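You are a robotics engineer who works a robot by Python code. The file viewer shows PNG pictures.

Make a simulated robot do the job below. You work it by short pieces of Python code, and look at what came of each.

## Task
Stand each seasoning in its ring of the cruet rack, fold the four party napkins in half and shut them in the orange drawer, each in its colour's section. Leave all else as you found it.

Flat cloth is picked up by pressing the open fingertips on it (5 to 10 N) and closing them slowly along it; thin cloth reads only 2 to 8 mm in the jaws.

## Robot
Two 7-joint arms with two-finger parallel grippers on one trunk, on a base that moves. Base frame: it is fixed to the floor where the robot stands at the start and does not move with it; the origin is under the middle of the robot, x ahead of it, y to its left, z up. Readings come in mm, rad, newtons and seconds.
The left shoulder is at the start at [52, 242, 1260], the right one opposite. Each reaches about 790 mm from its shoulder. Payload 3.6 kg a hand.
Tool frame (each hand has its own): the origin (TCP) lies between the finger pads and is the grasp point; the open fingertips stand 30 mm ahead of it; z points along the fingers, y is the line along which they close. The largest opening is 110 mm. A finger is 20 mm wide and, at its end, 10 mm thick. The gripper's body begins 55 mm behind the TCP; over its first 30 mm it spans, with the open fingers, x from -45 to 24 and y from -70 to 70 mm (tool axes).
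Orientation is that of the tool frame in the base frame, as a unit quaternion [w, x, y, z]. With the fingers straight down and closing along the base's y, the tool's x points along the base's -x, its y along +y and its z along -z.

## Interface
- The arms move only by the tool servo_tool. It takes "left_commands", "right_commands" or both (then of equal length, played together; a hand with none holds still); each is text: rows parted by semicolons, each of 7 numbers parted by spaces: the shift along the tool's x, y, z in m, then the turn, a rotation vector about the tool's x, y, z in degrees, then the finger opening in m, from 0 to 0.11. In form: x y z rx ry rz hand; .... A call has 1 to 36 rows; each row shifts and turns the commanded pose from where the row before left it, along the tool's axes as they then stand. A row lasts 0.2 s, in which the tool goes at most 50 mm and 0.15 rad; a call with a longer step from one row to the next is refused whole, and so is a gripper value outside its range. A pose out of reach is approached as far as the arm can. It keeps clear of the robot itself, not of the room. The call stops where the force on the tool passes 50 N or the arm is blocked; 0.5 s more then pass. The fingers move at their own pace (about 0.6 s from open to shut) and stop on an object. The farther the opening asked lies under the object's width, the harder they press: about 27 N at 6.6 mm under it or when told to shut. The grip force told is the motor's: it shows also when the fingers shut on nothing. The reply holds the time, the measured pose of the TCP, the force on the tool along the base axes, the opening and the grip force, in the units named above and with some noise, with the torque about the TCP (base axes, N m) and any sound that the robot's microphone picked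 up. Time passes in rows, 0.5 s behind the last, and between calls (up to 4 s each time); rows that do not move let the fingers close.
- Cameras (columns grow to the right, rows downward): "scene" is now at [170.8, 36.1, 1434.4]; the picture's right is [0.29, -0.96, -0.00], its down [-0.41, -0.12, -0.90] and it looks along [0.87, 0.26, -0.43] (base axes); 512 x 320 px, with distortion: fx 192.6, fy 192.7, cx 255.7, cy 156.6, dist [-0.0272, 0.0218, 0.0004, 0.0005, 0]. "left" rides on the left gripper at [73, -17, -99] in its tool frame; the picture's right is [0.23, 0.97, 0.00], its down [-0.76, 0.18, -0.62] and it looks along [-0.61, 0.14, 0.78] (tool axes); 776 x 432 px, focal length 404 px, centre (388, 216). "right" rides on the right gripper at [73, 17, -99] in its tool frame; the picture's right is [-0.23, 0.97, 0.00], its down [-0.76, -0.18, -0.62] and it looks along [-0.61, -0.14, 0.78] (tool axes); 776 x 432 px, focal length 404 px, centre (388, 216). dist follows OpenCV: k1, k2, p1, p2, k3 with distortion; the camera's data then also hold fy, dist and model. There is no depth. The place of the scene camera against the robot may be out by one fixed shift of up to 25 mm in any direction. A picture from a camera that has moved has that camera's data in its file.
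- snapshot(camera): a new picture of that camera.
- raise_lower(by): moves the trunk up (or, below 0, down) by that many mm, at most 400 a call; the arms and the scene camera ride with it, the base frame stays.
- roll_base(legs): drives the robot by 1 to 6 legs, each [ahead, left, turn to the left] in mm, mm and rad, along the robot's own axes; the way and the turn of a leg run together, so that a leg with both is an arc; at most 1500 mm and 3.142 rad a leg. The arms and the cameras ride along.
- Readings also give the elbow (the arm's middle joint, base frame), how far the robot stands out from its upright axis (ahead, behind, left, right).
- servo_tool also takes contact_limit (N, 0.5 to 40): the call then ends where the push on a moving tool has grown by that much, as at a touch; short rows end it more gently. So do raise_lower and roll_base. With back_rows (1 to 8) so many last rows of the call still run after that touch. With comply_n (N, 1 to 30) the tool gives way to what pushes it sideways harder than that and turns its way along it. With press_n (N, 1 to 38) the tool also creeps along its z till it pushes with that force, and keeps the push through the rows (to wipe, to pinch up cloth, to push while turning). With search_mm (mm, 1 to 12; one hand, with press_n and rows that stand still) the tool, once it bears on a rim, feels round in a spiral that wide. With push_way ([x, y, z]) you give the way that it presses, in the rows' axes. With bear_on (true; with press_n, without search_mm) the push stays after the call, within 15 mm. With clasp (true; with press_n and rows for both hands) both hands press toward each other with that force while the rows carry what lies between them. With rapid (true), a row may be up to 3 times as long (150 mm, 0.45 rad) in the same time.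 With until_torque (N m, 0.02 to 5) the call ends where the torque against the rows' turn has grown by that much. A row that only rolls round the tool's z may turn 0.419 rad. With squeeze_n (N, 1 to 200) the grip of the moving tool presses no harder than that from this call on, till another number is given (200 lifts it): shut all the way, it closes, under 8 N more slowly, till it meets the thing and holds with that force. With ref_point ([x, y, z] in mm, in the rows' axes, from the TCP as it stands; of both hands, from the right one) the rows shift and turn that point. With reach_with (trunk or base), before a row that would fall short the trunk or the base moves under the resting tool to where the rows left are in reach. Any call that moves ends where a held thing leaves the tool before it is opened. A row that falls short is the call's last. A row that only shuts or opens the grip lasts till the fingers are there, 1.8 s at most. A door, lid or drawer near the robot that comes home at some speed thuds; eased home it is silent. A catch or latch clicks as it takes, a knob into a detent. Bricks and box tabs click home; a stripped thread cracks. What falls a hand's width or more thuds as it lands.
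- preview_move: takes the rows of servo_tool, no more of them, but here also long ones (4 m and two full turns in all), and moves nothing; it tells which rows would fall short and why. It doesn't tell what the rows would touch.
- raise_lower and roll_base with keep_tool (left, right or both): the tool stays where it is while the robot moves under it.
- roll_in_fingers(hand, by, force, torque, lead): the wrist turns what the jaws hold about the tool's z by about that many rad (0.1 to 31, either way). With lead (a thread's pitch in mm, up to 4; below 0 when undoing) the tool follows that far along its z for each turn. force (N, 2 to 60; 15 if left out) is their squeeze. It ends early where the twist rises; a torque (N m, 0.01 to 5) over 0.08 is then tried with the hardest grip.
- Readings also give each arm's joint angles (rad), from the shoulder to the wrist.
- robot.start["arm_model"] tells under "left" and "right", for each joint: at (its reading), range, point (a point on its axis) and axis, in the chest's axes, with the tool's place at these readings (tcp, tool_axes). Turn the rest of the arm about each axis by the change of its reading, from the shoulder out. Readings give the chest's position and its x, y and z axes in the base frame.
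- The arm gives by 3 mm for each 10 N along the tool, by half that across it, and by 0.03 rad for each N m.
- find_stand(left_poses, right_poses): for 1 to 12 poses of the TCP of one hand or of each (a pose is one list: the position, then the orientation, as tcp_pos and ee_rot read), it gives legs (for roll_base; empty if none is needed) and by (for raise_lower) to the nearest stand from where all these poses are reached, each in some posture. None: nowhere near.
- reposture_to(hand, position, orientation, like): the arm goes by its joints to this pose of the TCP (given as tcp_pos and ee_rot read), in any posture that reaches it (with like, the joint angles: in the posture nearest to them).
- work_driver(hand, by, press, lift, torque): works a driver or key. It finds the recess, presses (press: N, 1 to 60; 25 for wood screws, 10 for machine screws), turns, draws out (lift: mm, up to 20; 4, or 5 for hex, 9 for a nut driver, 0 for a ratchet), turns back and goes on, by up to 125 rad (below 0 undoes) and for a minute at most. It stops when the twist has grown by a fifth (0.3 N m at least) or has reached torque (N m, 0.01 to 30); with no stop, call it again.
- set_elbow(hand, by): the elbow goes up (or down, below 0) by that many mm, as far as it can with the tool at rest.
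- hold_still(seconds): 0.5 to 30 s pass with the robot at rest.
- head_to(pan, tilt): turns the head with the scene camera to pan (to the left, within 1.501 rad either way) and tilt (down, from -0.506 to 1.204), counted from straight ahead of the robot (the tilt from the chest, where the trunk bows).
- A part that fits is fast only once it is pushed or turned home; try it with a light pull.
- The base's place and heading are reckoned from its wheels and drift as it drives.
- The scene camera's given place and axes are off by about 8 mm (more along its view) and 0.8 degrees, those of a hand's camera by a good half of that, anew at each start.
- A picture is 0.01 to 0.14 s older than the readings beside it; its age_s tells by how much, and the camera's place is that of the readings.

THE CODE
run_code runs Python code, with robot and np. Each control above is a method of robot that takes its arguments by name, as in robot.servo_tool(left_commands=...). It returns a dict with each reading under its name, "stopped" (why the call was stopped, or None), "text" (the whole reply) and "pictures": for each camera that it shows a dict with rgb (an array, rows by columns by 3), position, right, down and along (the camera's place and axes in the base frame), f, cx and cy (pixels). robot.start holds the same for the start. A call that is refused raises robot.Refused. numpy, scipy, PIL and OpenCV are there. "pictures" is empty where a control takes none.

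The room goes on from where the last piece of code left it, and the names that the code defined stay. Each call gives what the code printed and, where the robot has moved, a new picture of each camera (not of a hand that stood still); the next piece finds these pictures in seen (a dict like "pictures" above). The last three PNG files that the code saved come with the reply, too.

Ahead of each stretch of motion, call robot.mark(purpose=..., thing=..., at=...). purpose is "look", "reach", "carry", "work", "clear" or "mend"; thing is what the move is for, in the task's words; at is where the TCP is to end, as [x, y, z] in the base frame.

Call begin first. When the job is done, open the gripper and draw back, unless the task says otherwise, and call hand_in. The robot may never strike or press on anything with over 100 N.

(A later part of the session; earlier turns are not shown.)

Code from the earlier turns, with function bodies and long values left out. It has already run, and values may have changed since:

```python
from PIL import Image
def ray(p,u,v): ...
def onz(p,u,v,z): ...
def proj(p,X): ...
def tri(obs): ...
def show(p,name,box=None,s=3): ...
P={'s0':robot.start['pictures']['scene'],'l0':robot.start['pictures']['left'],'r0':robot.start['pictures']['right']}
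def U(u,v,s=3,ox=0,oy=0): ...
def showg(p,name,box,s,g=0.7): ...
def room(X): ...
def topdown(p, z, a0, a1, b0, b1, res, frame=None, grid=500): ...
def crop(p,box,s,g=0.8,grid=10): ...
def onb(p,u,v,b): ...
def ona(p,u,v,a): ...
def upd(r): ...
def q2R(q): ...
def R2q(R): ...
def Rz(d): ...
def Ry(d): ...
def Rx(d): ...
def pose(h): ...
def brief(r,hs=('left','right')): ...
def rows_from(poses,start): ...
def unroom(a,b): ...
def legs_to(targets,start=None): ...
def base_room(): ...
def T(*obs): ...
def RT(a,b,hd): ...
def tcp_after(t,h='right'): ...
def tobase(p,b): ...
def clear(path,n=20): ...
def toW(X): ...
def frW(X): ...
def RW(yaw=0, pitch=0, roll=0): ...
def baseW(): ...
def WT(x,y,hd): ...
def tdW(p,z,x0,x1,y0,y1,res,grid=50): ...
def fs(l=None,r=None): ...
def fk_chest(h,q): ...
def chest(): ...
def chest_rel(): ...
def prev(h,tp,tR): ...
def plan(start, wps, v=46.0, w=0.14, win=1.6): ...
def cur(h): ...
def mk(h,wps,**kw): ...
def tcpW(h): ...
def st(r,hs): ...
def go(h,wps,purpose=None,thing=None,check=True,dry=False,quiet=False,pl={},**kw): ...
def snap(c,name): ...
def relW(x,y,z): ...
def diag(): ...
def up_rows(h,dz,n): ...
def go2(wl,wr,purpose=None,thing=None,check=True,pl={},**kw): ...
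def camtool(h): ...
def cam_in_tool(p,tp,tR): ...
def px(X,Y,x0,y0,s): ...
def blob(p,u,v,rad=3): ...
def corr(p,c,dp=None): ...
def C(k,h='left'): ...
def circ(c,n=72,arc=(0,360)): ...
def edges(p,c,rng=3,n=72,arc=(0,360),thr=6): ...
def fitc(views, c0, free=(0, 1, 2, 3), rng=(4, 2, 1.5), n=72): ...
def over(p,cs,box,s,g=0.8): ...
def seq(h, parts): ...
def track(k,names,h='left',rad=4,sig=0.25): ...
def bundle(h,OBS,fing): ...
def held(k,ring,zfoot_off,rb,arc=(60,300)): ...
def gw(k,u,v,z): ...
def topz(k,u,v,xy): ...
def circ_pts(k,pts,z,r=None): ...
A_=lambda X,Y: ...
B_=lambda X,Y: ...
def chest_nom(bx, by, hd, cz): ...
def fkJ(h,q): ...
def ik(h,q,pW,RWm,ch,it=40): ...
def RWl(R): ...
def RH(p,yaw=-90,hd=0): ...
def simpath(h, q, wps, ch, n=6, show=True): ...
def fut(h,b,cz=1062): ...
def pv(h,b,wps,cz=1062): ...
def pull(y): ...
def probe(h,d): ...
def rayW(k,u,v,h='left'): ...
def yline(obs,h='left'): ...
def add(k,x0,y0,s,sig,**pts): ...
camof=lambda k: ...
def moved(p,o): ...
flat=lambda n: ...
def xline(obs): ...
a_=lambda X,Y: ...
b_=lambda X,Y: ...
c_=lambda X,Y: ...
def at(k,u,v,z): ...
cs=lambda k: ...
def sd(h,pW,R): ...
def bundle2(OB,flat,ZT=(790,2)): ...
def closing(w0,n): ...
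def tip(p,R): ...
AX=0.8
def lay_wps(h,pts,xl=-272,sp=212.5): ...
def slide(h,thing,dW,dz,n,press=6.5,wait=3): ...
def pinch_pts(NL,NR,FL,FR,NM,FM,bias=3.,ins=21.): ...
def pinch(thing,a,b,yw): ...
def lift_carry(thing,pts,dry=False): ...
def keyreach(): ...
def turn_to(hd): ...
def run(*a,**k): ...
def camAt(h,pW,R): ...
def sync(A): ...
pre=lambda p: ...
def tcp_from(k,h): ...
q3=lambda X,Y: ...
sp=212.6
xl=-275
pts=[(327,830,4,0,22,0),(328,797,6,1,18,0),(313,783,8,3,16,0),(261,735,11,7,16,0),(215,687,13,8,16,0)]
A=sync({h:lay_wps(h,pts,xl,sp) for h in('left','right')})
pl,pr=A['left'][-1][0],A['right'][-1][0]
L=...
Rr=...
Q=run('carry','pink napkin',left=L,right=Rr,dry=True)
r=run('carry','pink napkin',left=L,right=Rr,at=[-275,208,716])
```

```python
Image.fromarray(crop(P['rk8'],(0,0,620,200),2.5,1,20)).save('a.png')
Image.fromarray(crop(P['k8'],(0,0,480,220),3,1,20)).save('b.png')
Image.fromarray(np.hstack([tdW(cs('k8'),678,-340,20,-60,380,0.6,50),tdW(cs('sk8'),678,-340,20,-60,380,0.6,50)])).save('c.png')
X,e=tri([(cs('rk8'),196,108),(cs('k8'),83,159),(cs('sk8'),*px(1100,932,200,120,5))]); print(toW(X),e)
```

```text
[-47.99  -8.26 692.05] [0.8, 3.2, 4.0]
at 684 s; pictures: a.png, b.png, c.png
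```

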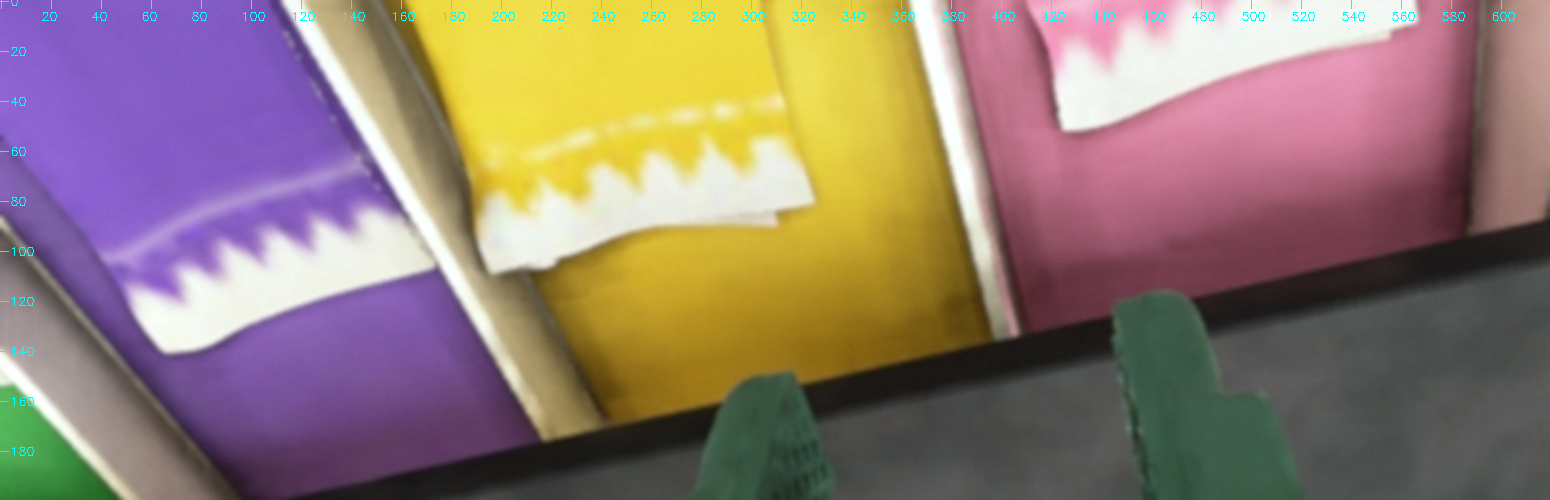

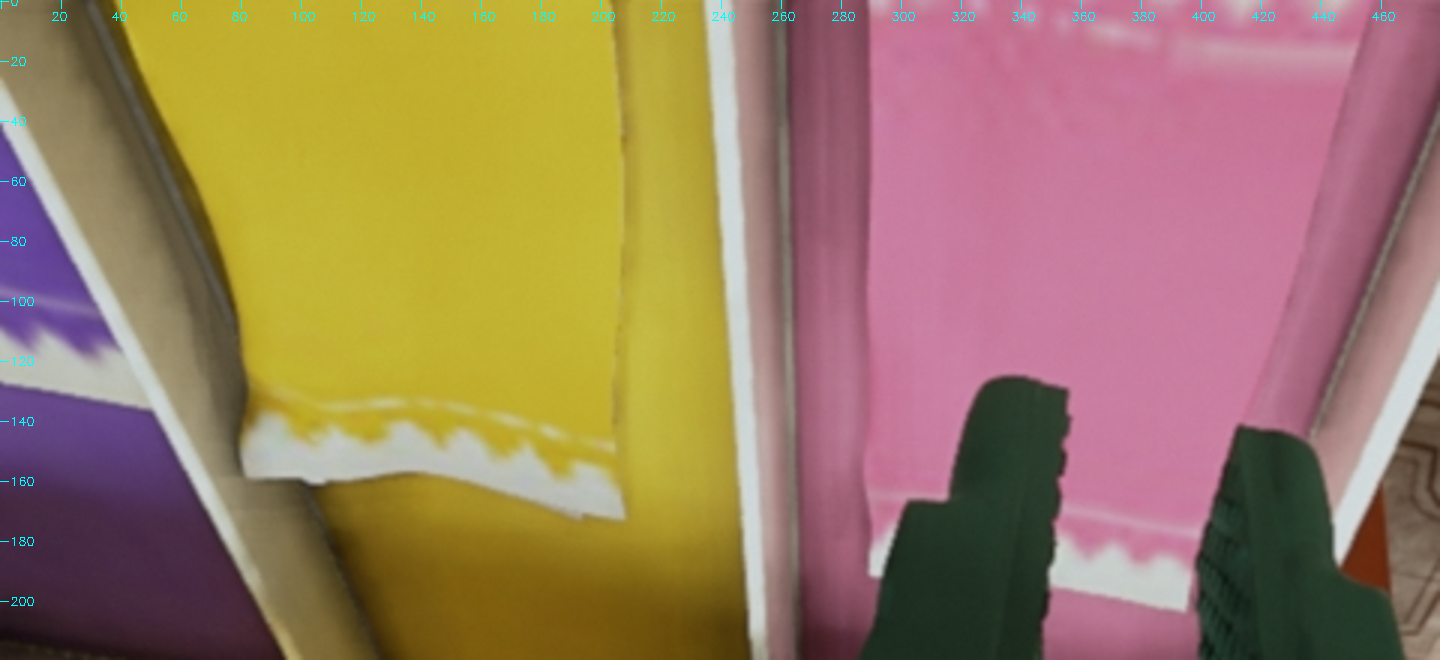

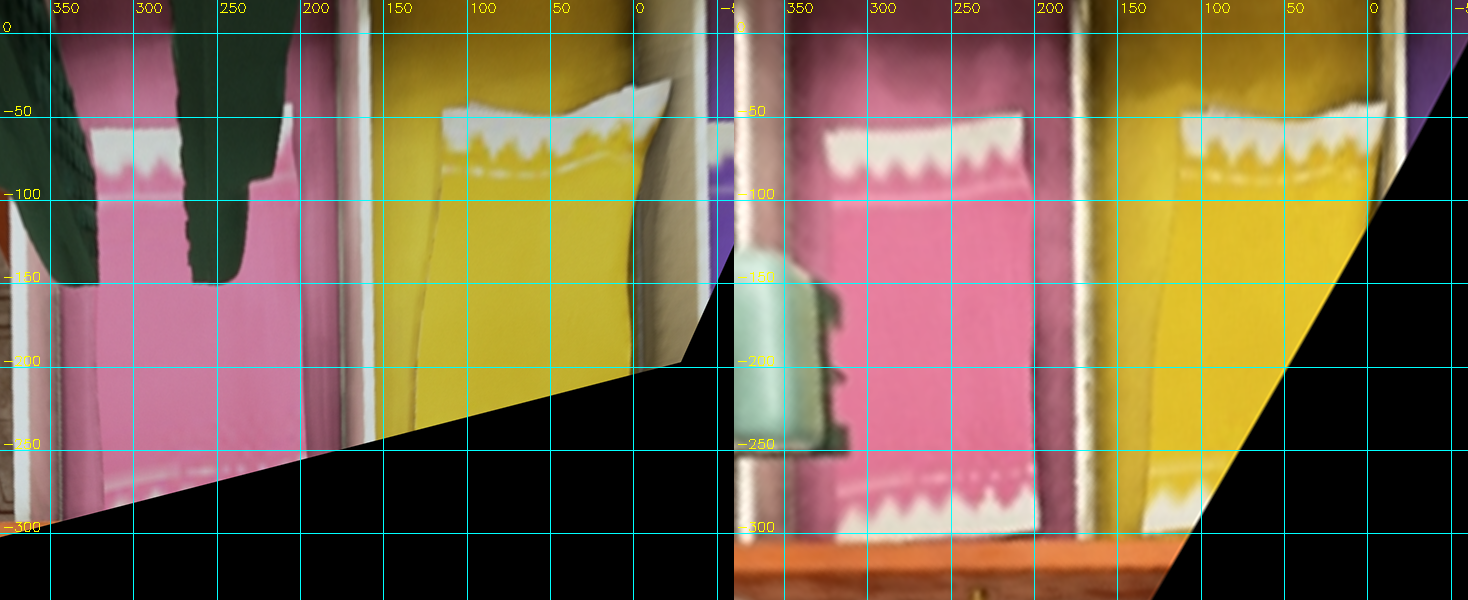

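```python
bw=baseW(); t=WT(bw[0],bw[1],44)
robot.mark(purpose='reach',thing='orange drawer',at=tcp_after(t,'left'))
r=upd(robot.roll_base(legs=legs_to([t]))); r=upd(robot.hold_still(seconds=0.8)); st(r,['left','right'])
snap('scene','sz1'); snap('left','z1'); snap('right','rz1'); show(P['sz1'],'a.png',s=3)
```

```text
t 686.3 stopped: None baseW [-538.84  -40.29   43.39]
  left W [-227.15  196.63  911.8 ] yaw,roll,pitch [-16.16  -1.11  11.36] F [ 0.3 -0.1  1.1] w 18.1 gf 0.2 
    q [1.611, 0.215, -1.62, 1.908, 1.841, -1.634, 1.157] elbW [-459.29  425.1  1167.1 ]
  right W [-40.42  47.91 944.2 ] yaw,roll,pitch [-15.93   0.22  -0.54] F [-0.45 -0.41  0.1 ] w 44.1 gf 0.0 
    q [1.873, 1.086, -1.796, 2.082, -2.073, 1.752, -1.658] elbW [ -17.69 -243.24 1220.2 ]
  >> left_mean force: [-0.07, -0.08, 0.06]
  >> right_mean force: [0.24, 0.13, -0.1]
at 686 s; pictures: scene, right, left, a.png
```

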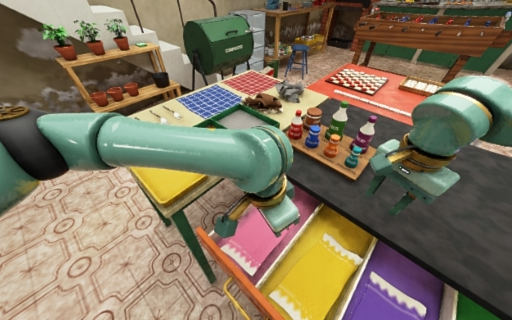

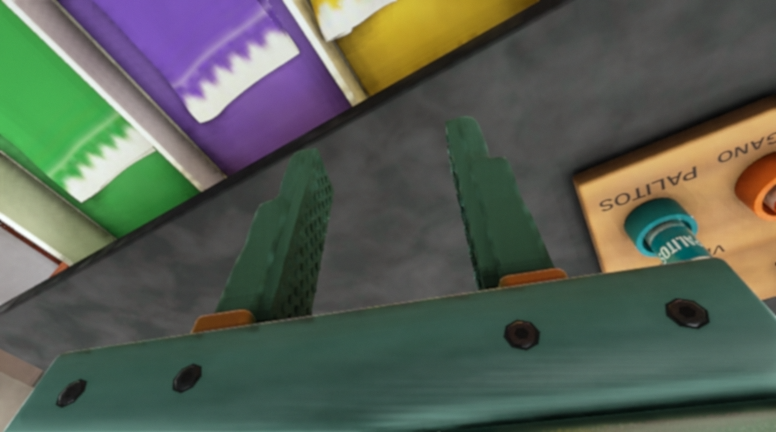

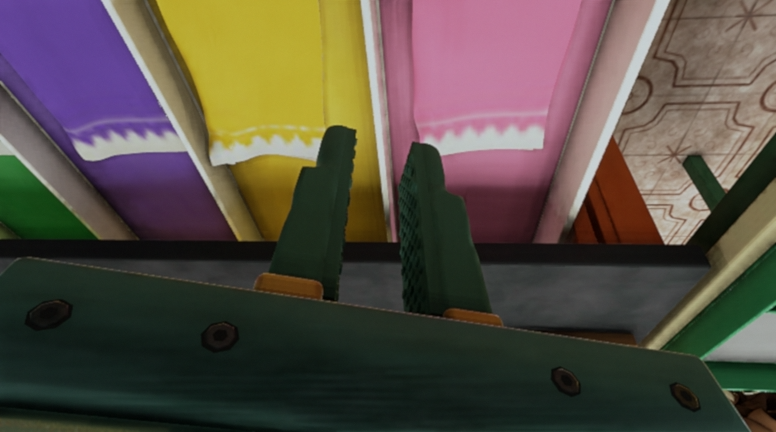

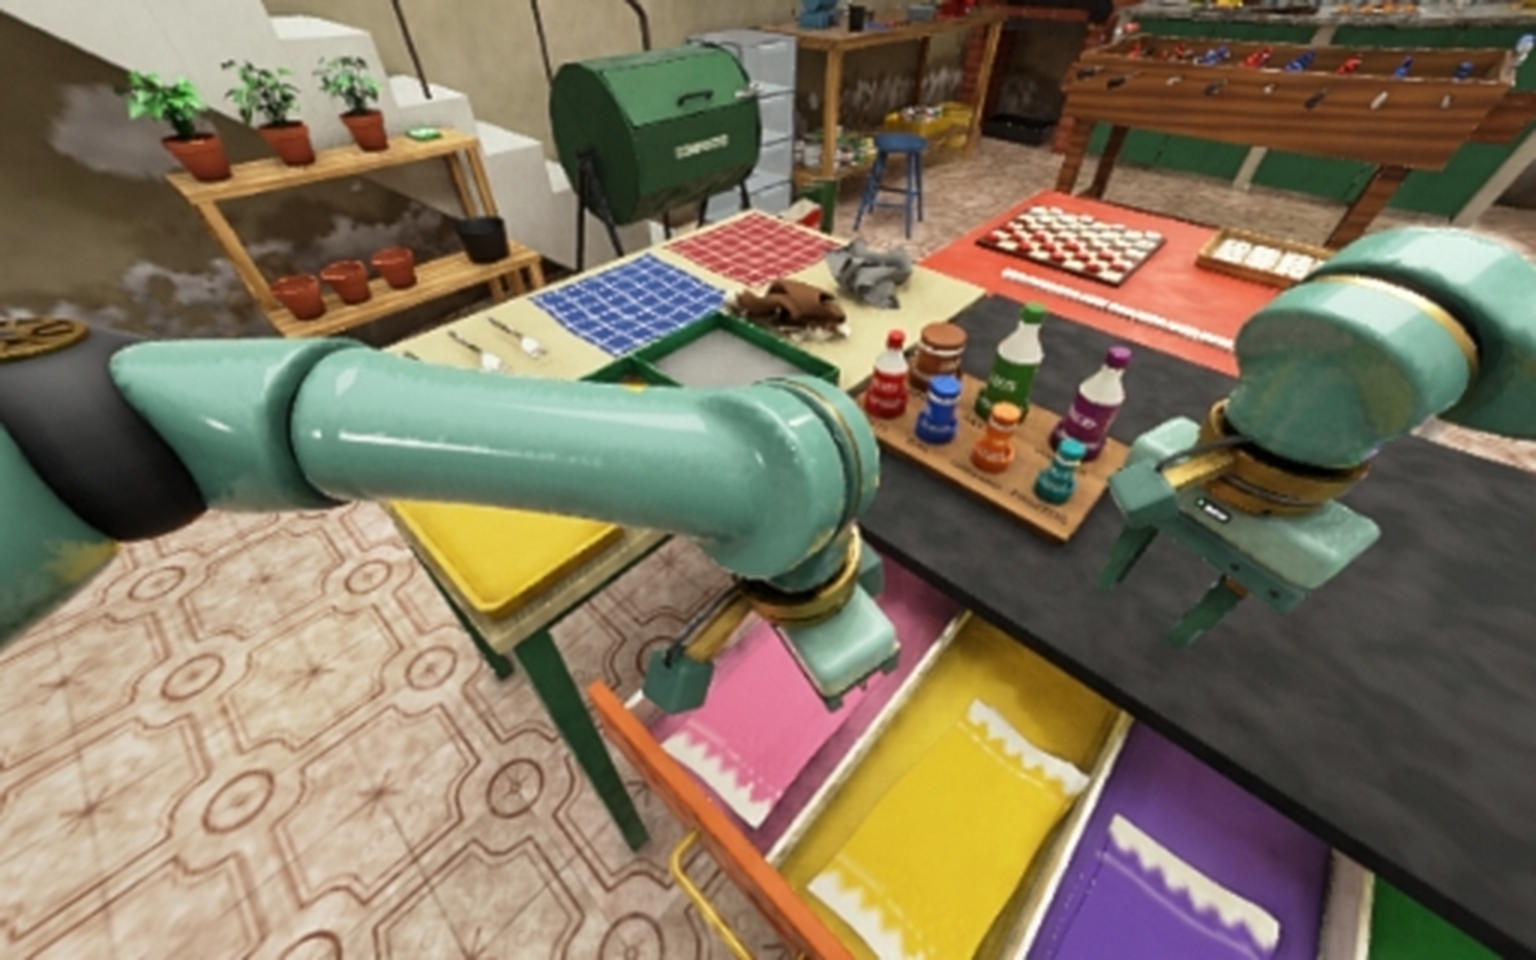

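```python
Image.fromarray(crop(P['z1'],(440,220,740,300),5,0.5,20)).save('a.png')
print('edge',at('z1',520,263,789),at('z1',700,265,789),at('z1',150,259,789),at('rz1',150,227,789),at('rz1',560,3,789))
q3=lambda X,Y:('sz1',*px(X,Y,0,0,3))
print('panel outer top',at(*q3(588,688),757),at(*q3(700,812),757),at(*q3(825,952),757),'handle post',at(*q3(693,833),705),at(*q3(676,864),705))
Rp=RW(AX,60); Y0=287
L=[('m',[([-335,275,868],RW(-5,32),18,44),([-402,Y0,790],RW(AX,54),18,42),([-398,Y0,728],Rp,18,36),([-355,Y0+0.5,727],None,18,14),([-64,Y0+4.5,727],None,18,28),([-40,Y0+5,727],None,18,7)]),('w',2),
   ('m',[([-120,Y0,735],None,50,40),([-215,275,815],None,80,44)])]
nl=len(seq('left',L)[1])
Rr=[('m',[([-105,45,1003],None,80,25)])]; Rr=[('w',nl-len(seq('right',Rr)[1]))]+Rr
Q=run('work','orange drawer',left=L,right=Rr,dry=True)
print([sd('left',toW(p_),R_) for p_,R_,g_ in Q['left'][0]])
print(np.array([toW(p_+R_.apply([0,0,30])) for p_,R_,g_ in Q['left'][0]]).round(0).tolist())
```

```text
edge [-22.33 296.98 789.  ] [-25.27 443.36 789.  ] [-15.29 -45.46 789.  ] [ -14.54 -193.31  789.  ] [-18.02 147.86 789.  ]
panel outer top [-336.31  379.06  757.  ] [-334.14  225.09  757.  ] [-332.89   96.11  757.  ] handle post [-342.22  230.95  705.  ] [-367.23  224.15  705.  ]
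36 rows: every row is in reach
[382, 342, 301, 271, 257, 260, 281, 316, 344, 352, 357, 364, 374, 387, 401, 417, 434, 451, 470, 489, 510, 530, 545, 552, 557, 562, 563, 563, 563, 554, 528, 495, 457, 417, 384, 372]
[[-231.0, 202.0, 878.0], [-256.0, 223.0, 868.0], [-286.0, 247.0, 856.0], [-314.0, 268.0, 842.0], [-337.0, 278.0, 821.0], [-357.0, 282.0, 797.0], [-372.0, 286.0, 771.0], [-375.0, 287.0, 740.0], [-368.0, 287.0, 717.0], [-356.0, 288.0, 713.0], [-342.0, 288.0, 712.0], [-325.0, 288.0, 712.0], [-301.0, 288.0, 712.0], [-273.0, 289.0, 712.0], [-246.0, 289.0, 712.0], [-219.0, 289.0, 712.0], [-192.0, 290.0, 712.0], [-165.0, 290.0, 712.0], [-137.0, 290.0, 712.0], [-110.0, 291.0, 712.0], [-83.0, 291.0, 712.0], [-56.0, 292.0, 712.0], [-37.0, 292.0, 712.0], [-29.0, 292.0, 712.0], [-22.0, 292.0, 712.0], [-16.0, 292.0, 712.0], [-14.0, 292.0, 712.0], [-14.0, 292.0, 712.0], [-14.0, 292.0, 712.0], [-25.0, 292.0, 713.0], [-55.0, 290.0, 716.0], [-91.0, 287.0, 724.0], [-123.0, 284.0, 745.0], [-154.0, 280.0, 771.0], [-180.0, 277.0, 792.0], [-189.0, 275.0, 800.0]]
at 686 s; pictures: scene, a.png
```

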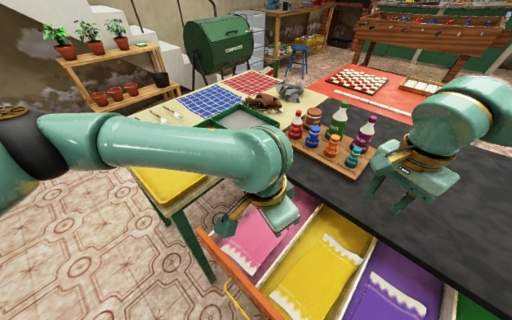

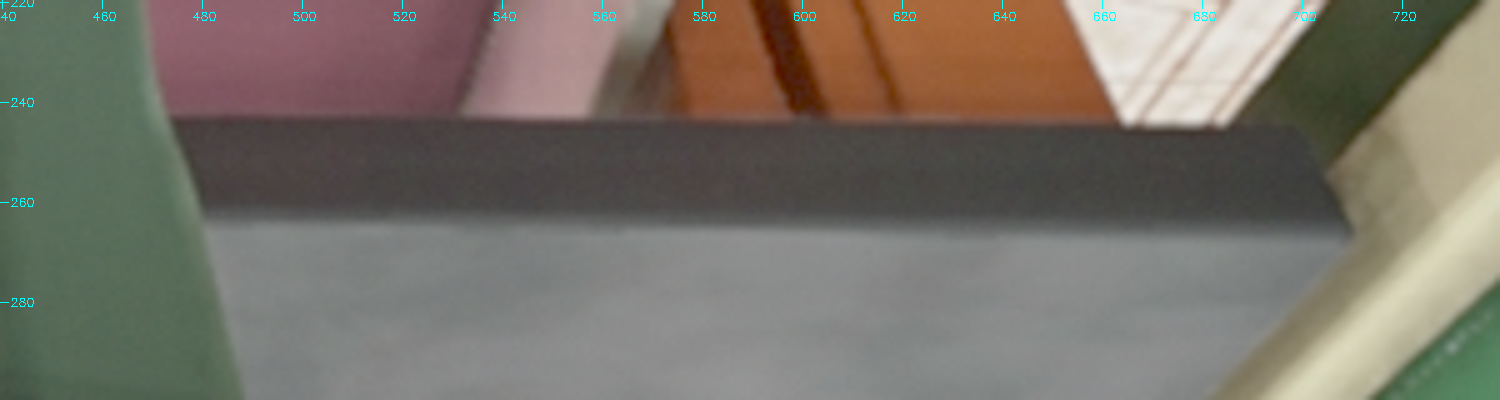

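```python
Y0=300
L=[('m',[([-335,300,860],RW(-5,24),18,44),([-396,308,780],RW(AX,48),18,42),([-398,Y0,728],Rp,18,36),([-356,Y0,727],None,18,14),([-67,Y0+4,727],None,18,28),([-43.5,Y0+4.5,727],None,18,7)]),('w',2),
   ('m',[([-125,Y0,735],None,50,42),([-205,285,805],None,80,46)])]
nl=len(seq('left',L)[1])
Rr=[('m',[([-105,45,1003],None,80,25)])]; Rr=[('w',nl-len(seq('right',Rr)[1]))]+Rr
Q=run('work','orange drawer',left=L,right=Rr,dry=True)
ds=[sd('left',toW(p_),R_) for p_,R_,g_ in Q['left'][0]]; print(ds)
assert min(ds)>268 and nl<=36
r=run('work','orange drawer',left=L,right=Rr,at=[-43.5,Y0+4.5,727])
snap('scene','sz2'); snap('left','z2'); snap('right','rz2'); show(P['sz2'],'a.png',s=3)
```

```text
35 rows: every row is in reach
[386, 356, 326, 303, 285, 275, 280, 304, 339, 355, 359, 365, 374, 387, 401, 416, 432, 450, 468, 488, 508, 528, 544, 551, 557, 561, 563, 563, 563, 552, 522, 484, 441, 402, 388]
35 rows, 8.1 s | stopped in row 35 (left hand): the arm was blocked; the commanded pose is now the measured one
  >> heard: thud
t 695.2 stopped: None baseW [-538.84  -40.29   43.39]
  left W [-215.52  278.03  745.4 ] yaw,roll,pitch [ 0.48 -1.41 58.61] F [-0.04  0.28 -0.1 ] w 80.0 gf 0.2 
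    q [0.864, 0.56, -1.569, 1.805, -0.005, -0.714, 1.391] elbW [-619.57  415.32  989.4 ]
  right W [-110.15   41.92  948.5 ] yaw,roll,pitch [-15.46   0.36  -1.21] F [ 0.14  0.02 -0.1 ] w 79.7 gf 0.1 
    q [1.855, 1.066, -1.751, 2.306, -2.087, 1.77, -1.428] elbW [ -20.32 -230.46 1220.4 ]
  >> left_mean force: [-0.04, -0.12, -0.21]
  >> right_mean force: [0.29, -0.21, -0.11]
at 695 s; pictures: scene, right, left, a.png
```

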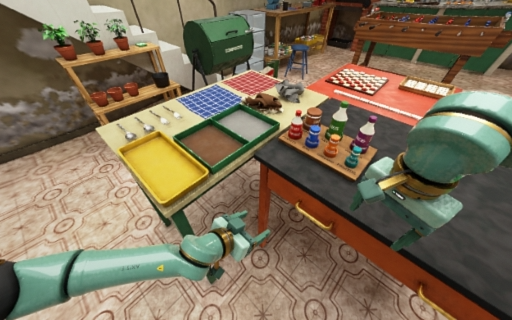

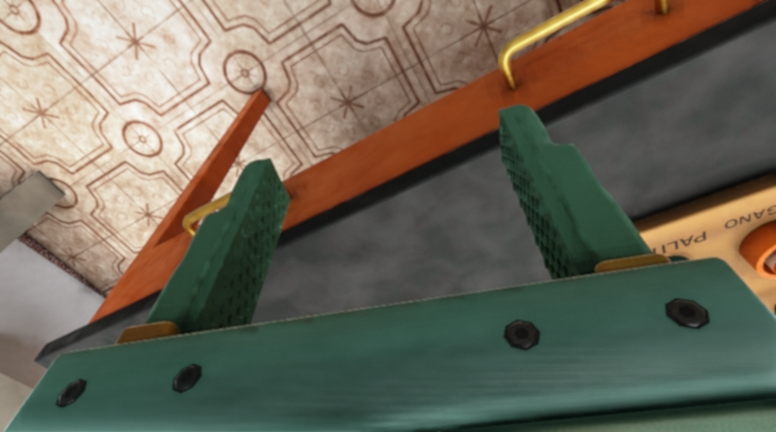

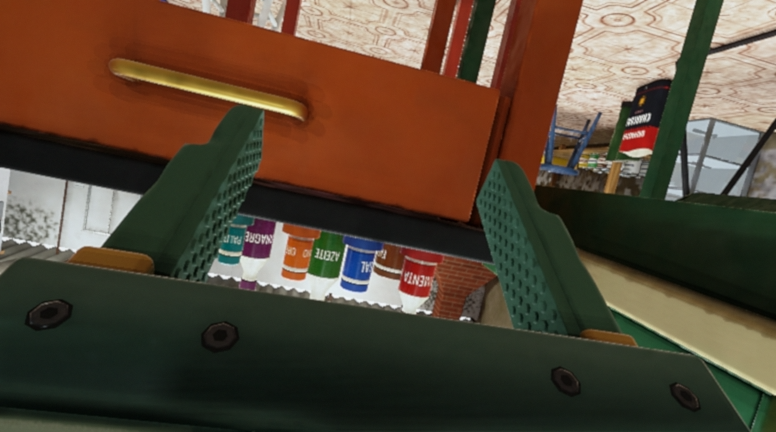

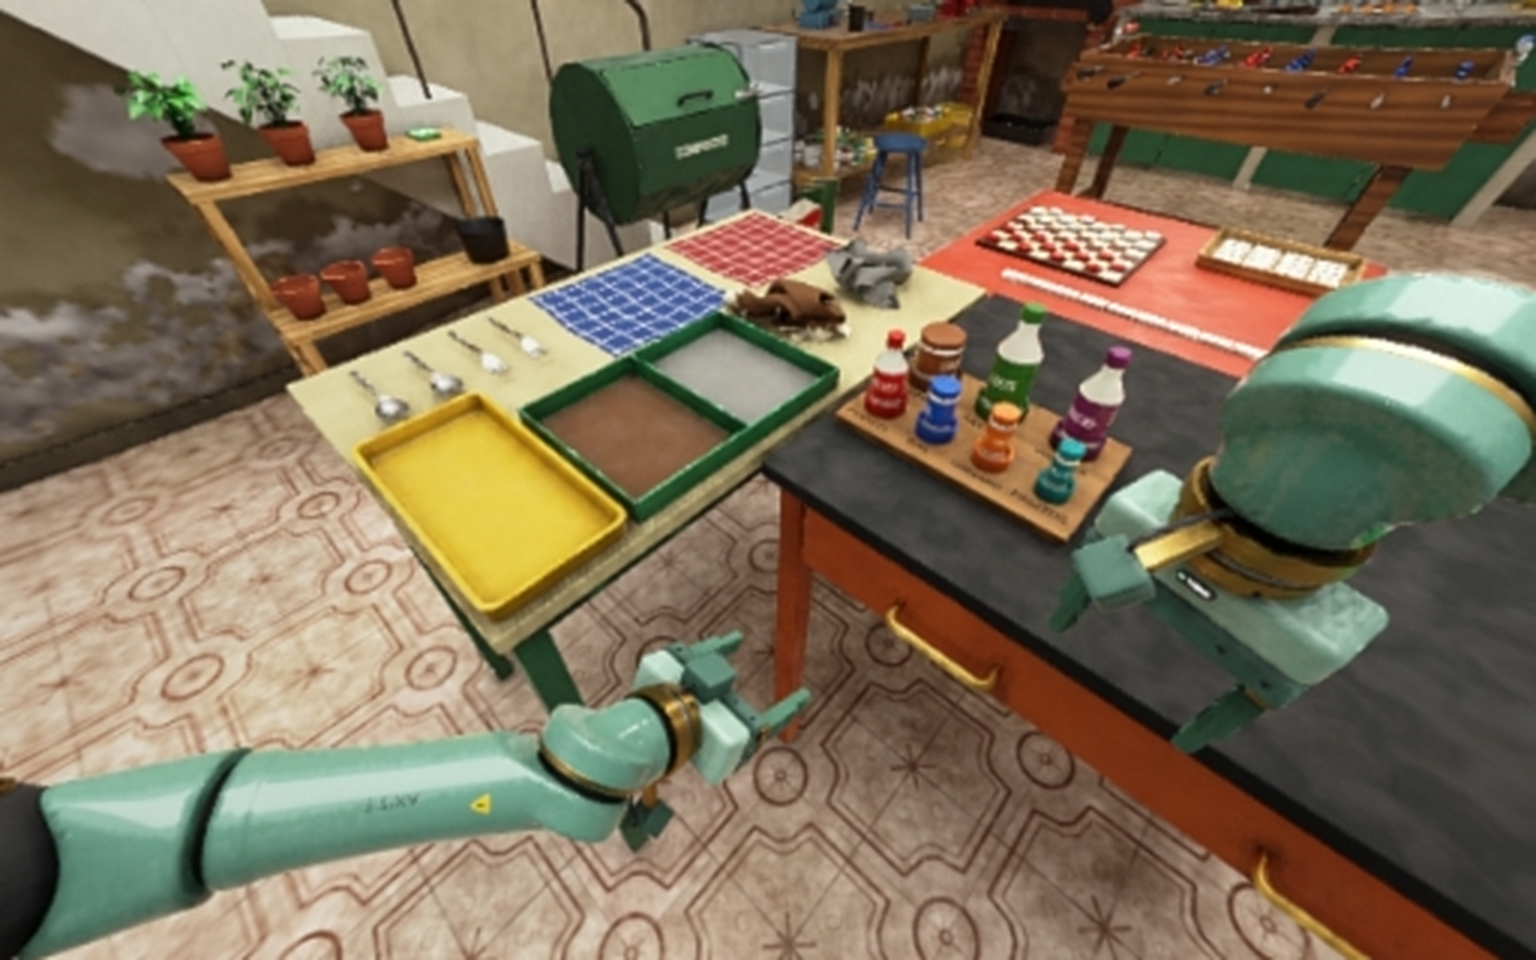

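```python
def yl(obs):
    A_=[];b_2=[];R=[]
    for k,u,v in obs:
        o,d=rayW(k,u,v,camof(k)); Rr_=Rz(-1.1); o=Rr_.apply(o); d=Rr_.apply(d); n=np.array([d[2],-d[0]]); n/=np.linalg.norm(n); A_.append(n); b_2.append(n@o[[0,2]])
    s=np.linalg.lstsq(np.array(A_),np.array(b_2),rcond=None)[0]; return s,np.array(A_)@s-b_2
print('bar',yl([('z2',135,71),('z2',210,87),('z2',285,106),('rz2',525,40),('rz2',590,7)]))
print('edge',yl([('z2',5,168),('z2',300,224),('z2',470,256),('rz2',300,239),('rz2',560,119),('rz2',740,29)]))
print('front bottom',yl([('z2',180,5),('z2',340,47),('z2',490,87),('rz2',300,172),('rz2',420,108),('rz2',490,70)]))
d=np.abs(P['sz1']['rgb'].astype(int)-P['sz2']['rgb']).max(2); 
Image.fromarray(np.clip(d*4,0,255).astype(np.uint8)).resize((1536,960)).save('a.png')
Image.fromarray(np.vstack([crop(P['z2'],(380,40,600,270),4,0.6,20),crop(P['f1'],(480,60,700,180),4,0.6,20)])).save('b.png')
show(P['sz2'],'c.png',(265,90,385,190),10)
```

```text
bar (array([-42.56, 704.9 ]), array([ 0.69, -0.63, -0.07, -0.67,  0.68]))
edge (array([-14.48, 787.95]), array([ 2.3 , -0.21, -2.13,  0.81,  1.38, -2.14]))
front bottom (array([-11.35, 649.62]), array([ 0.29, -0.14, -0.15,  0.58,  0.11, -0.69]))
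at 695 s; pictures: a.png, b.png, c.png
```

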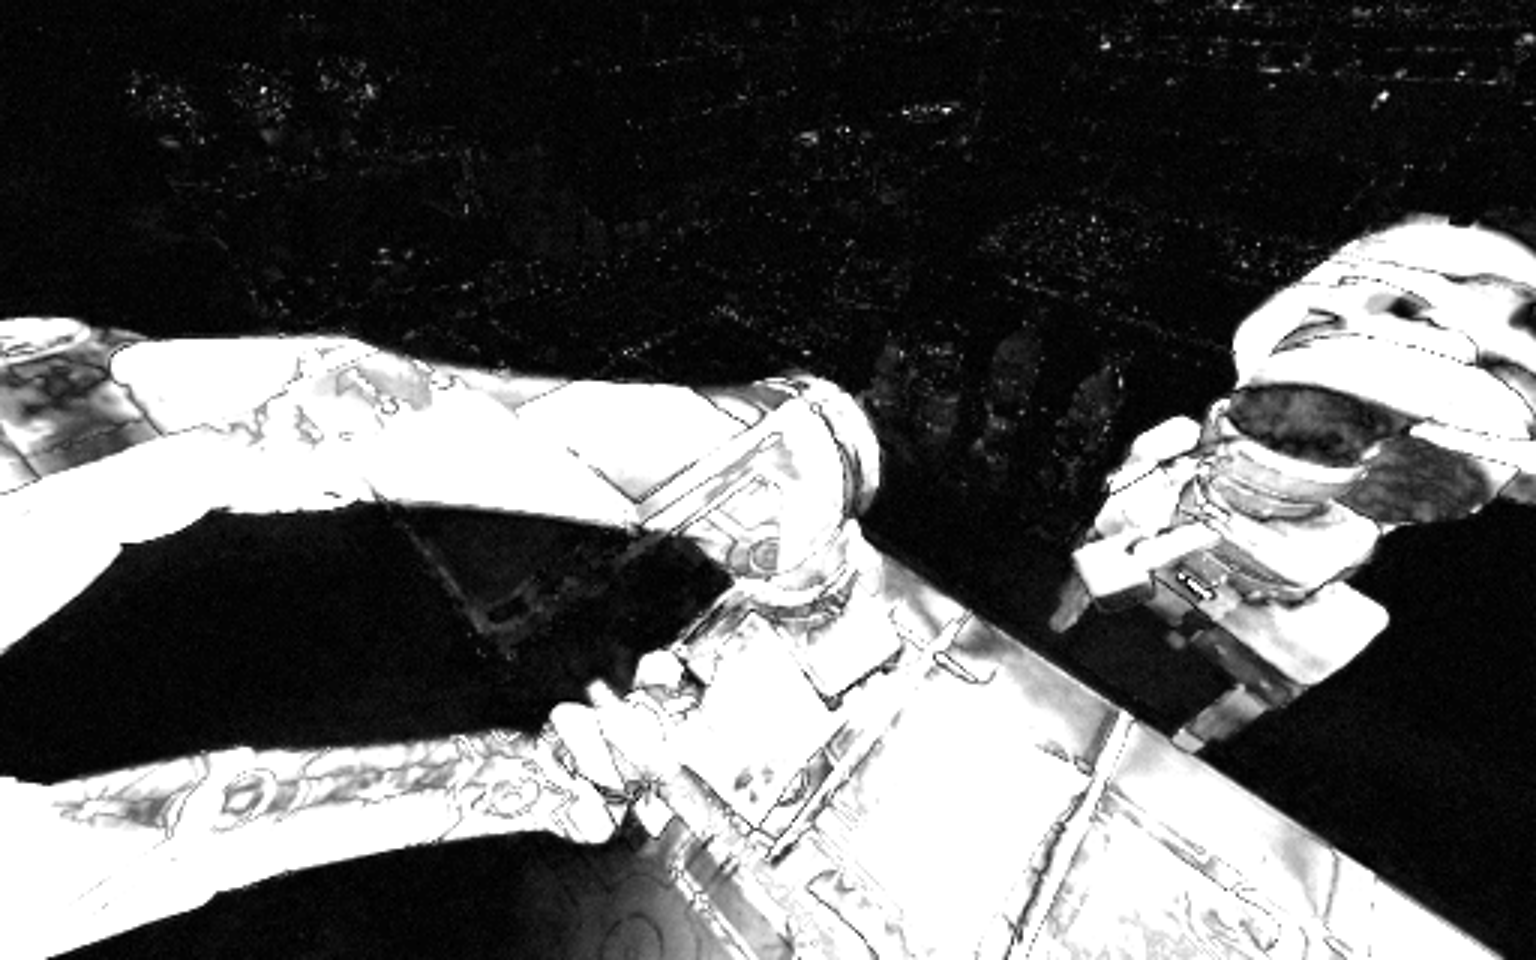

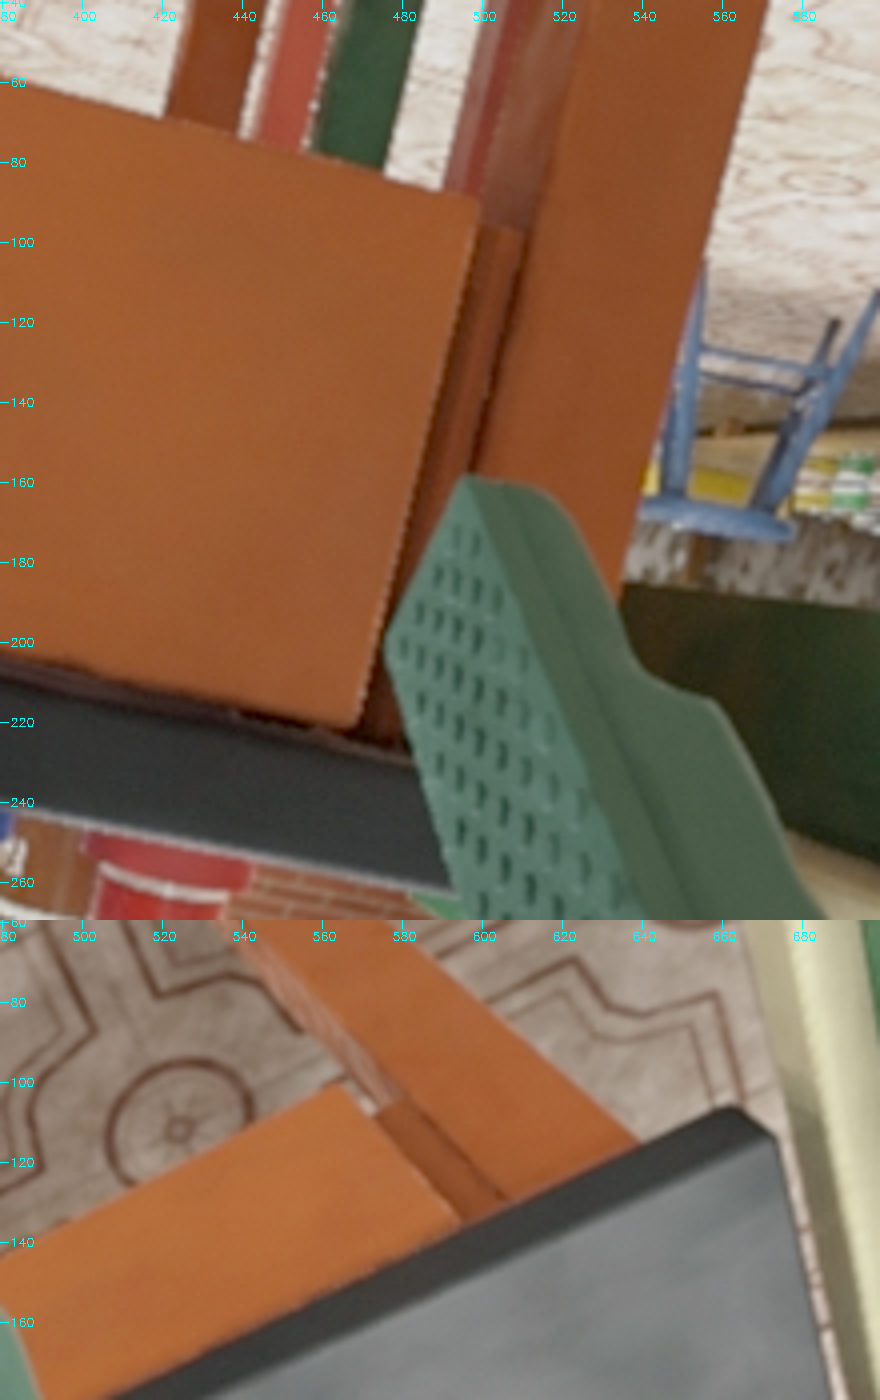

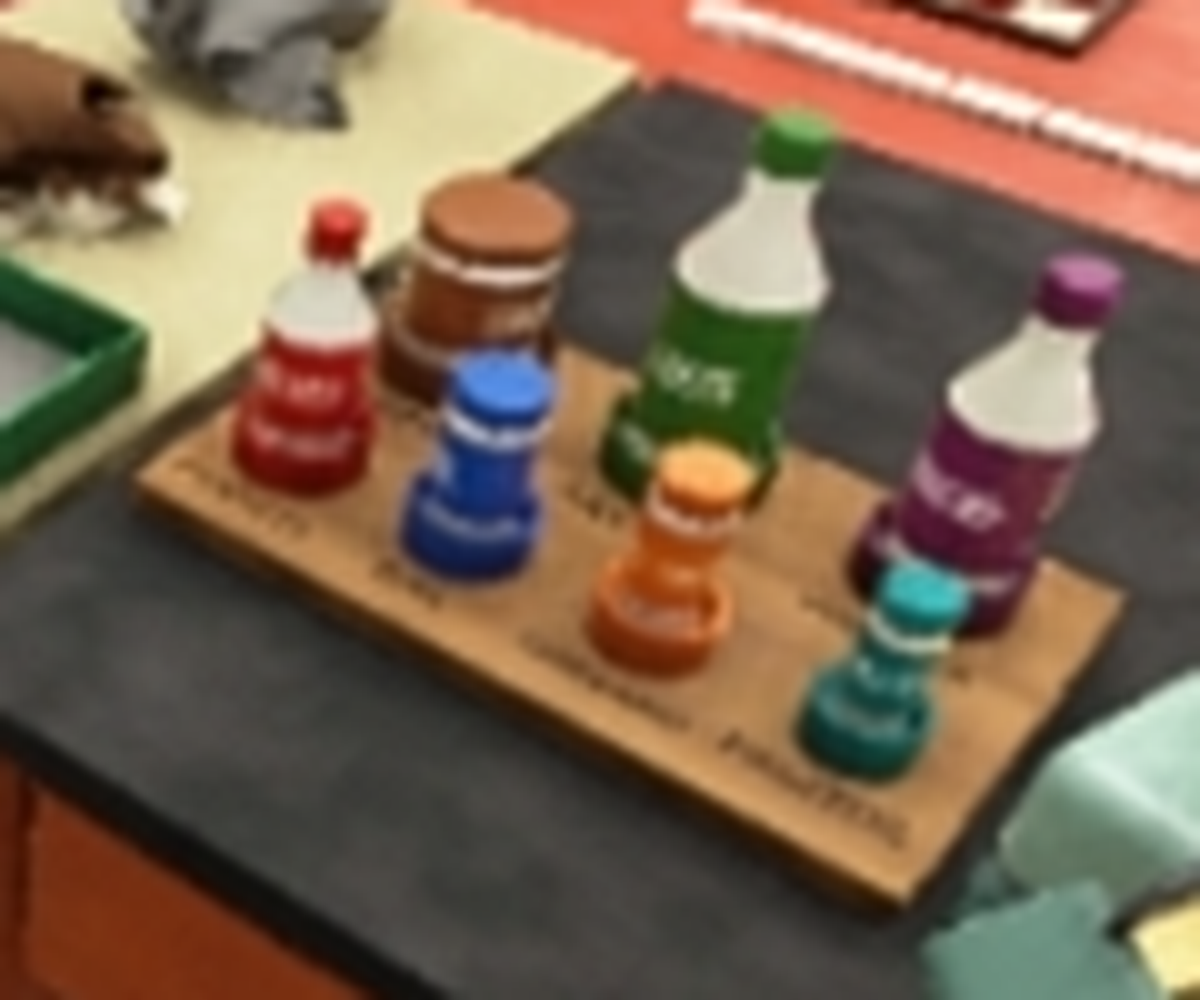

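Request:
hand_in()

```text
Handed in.
```

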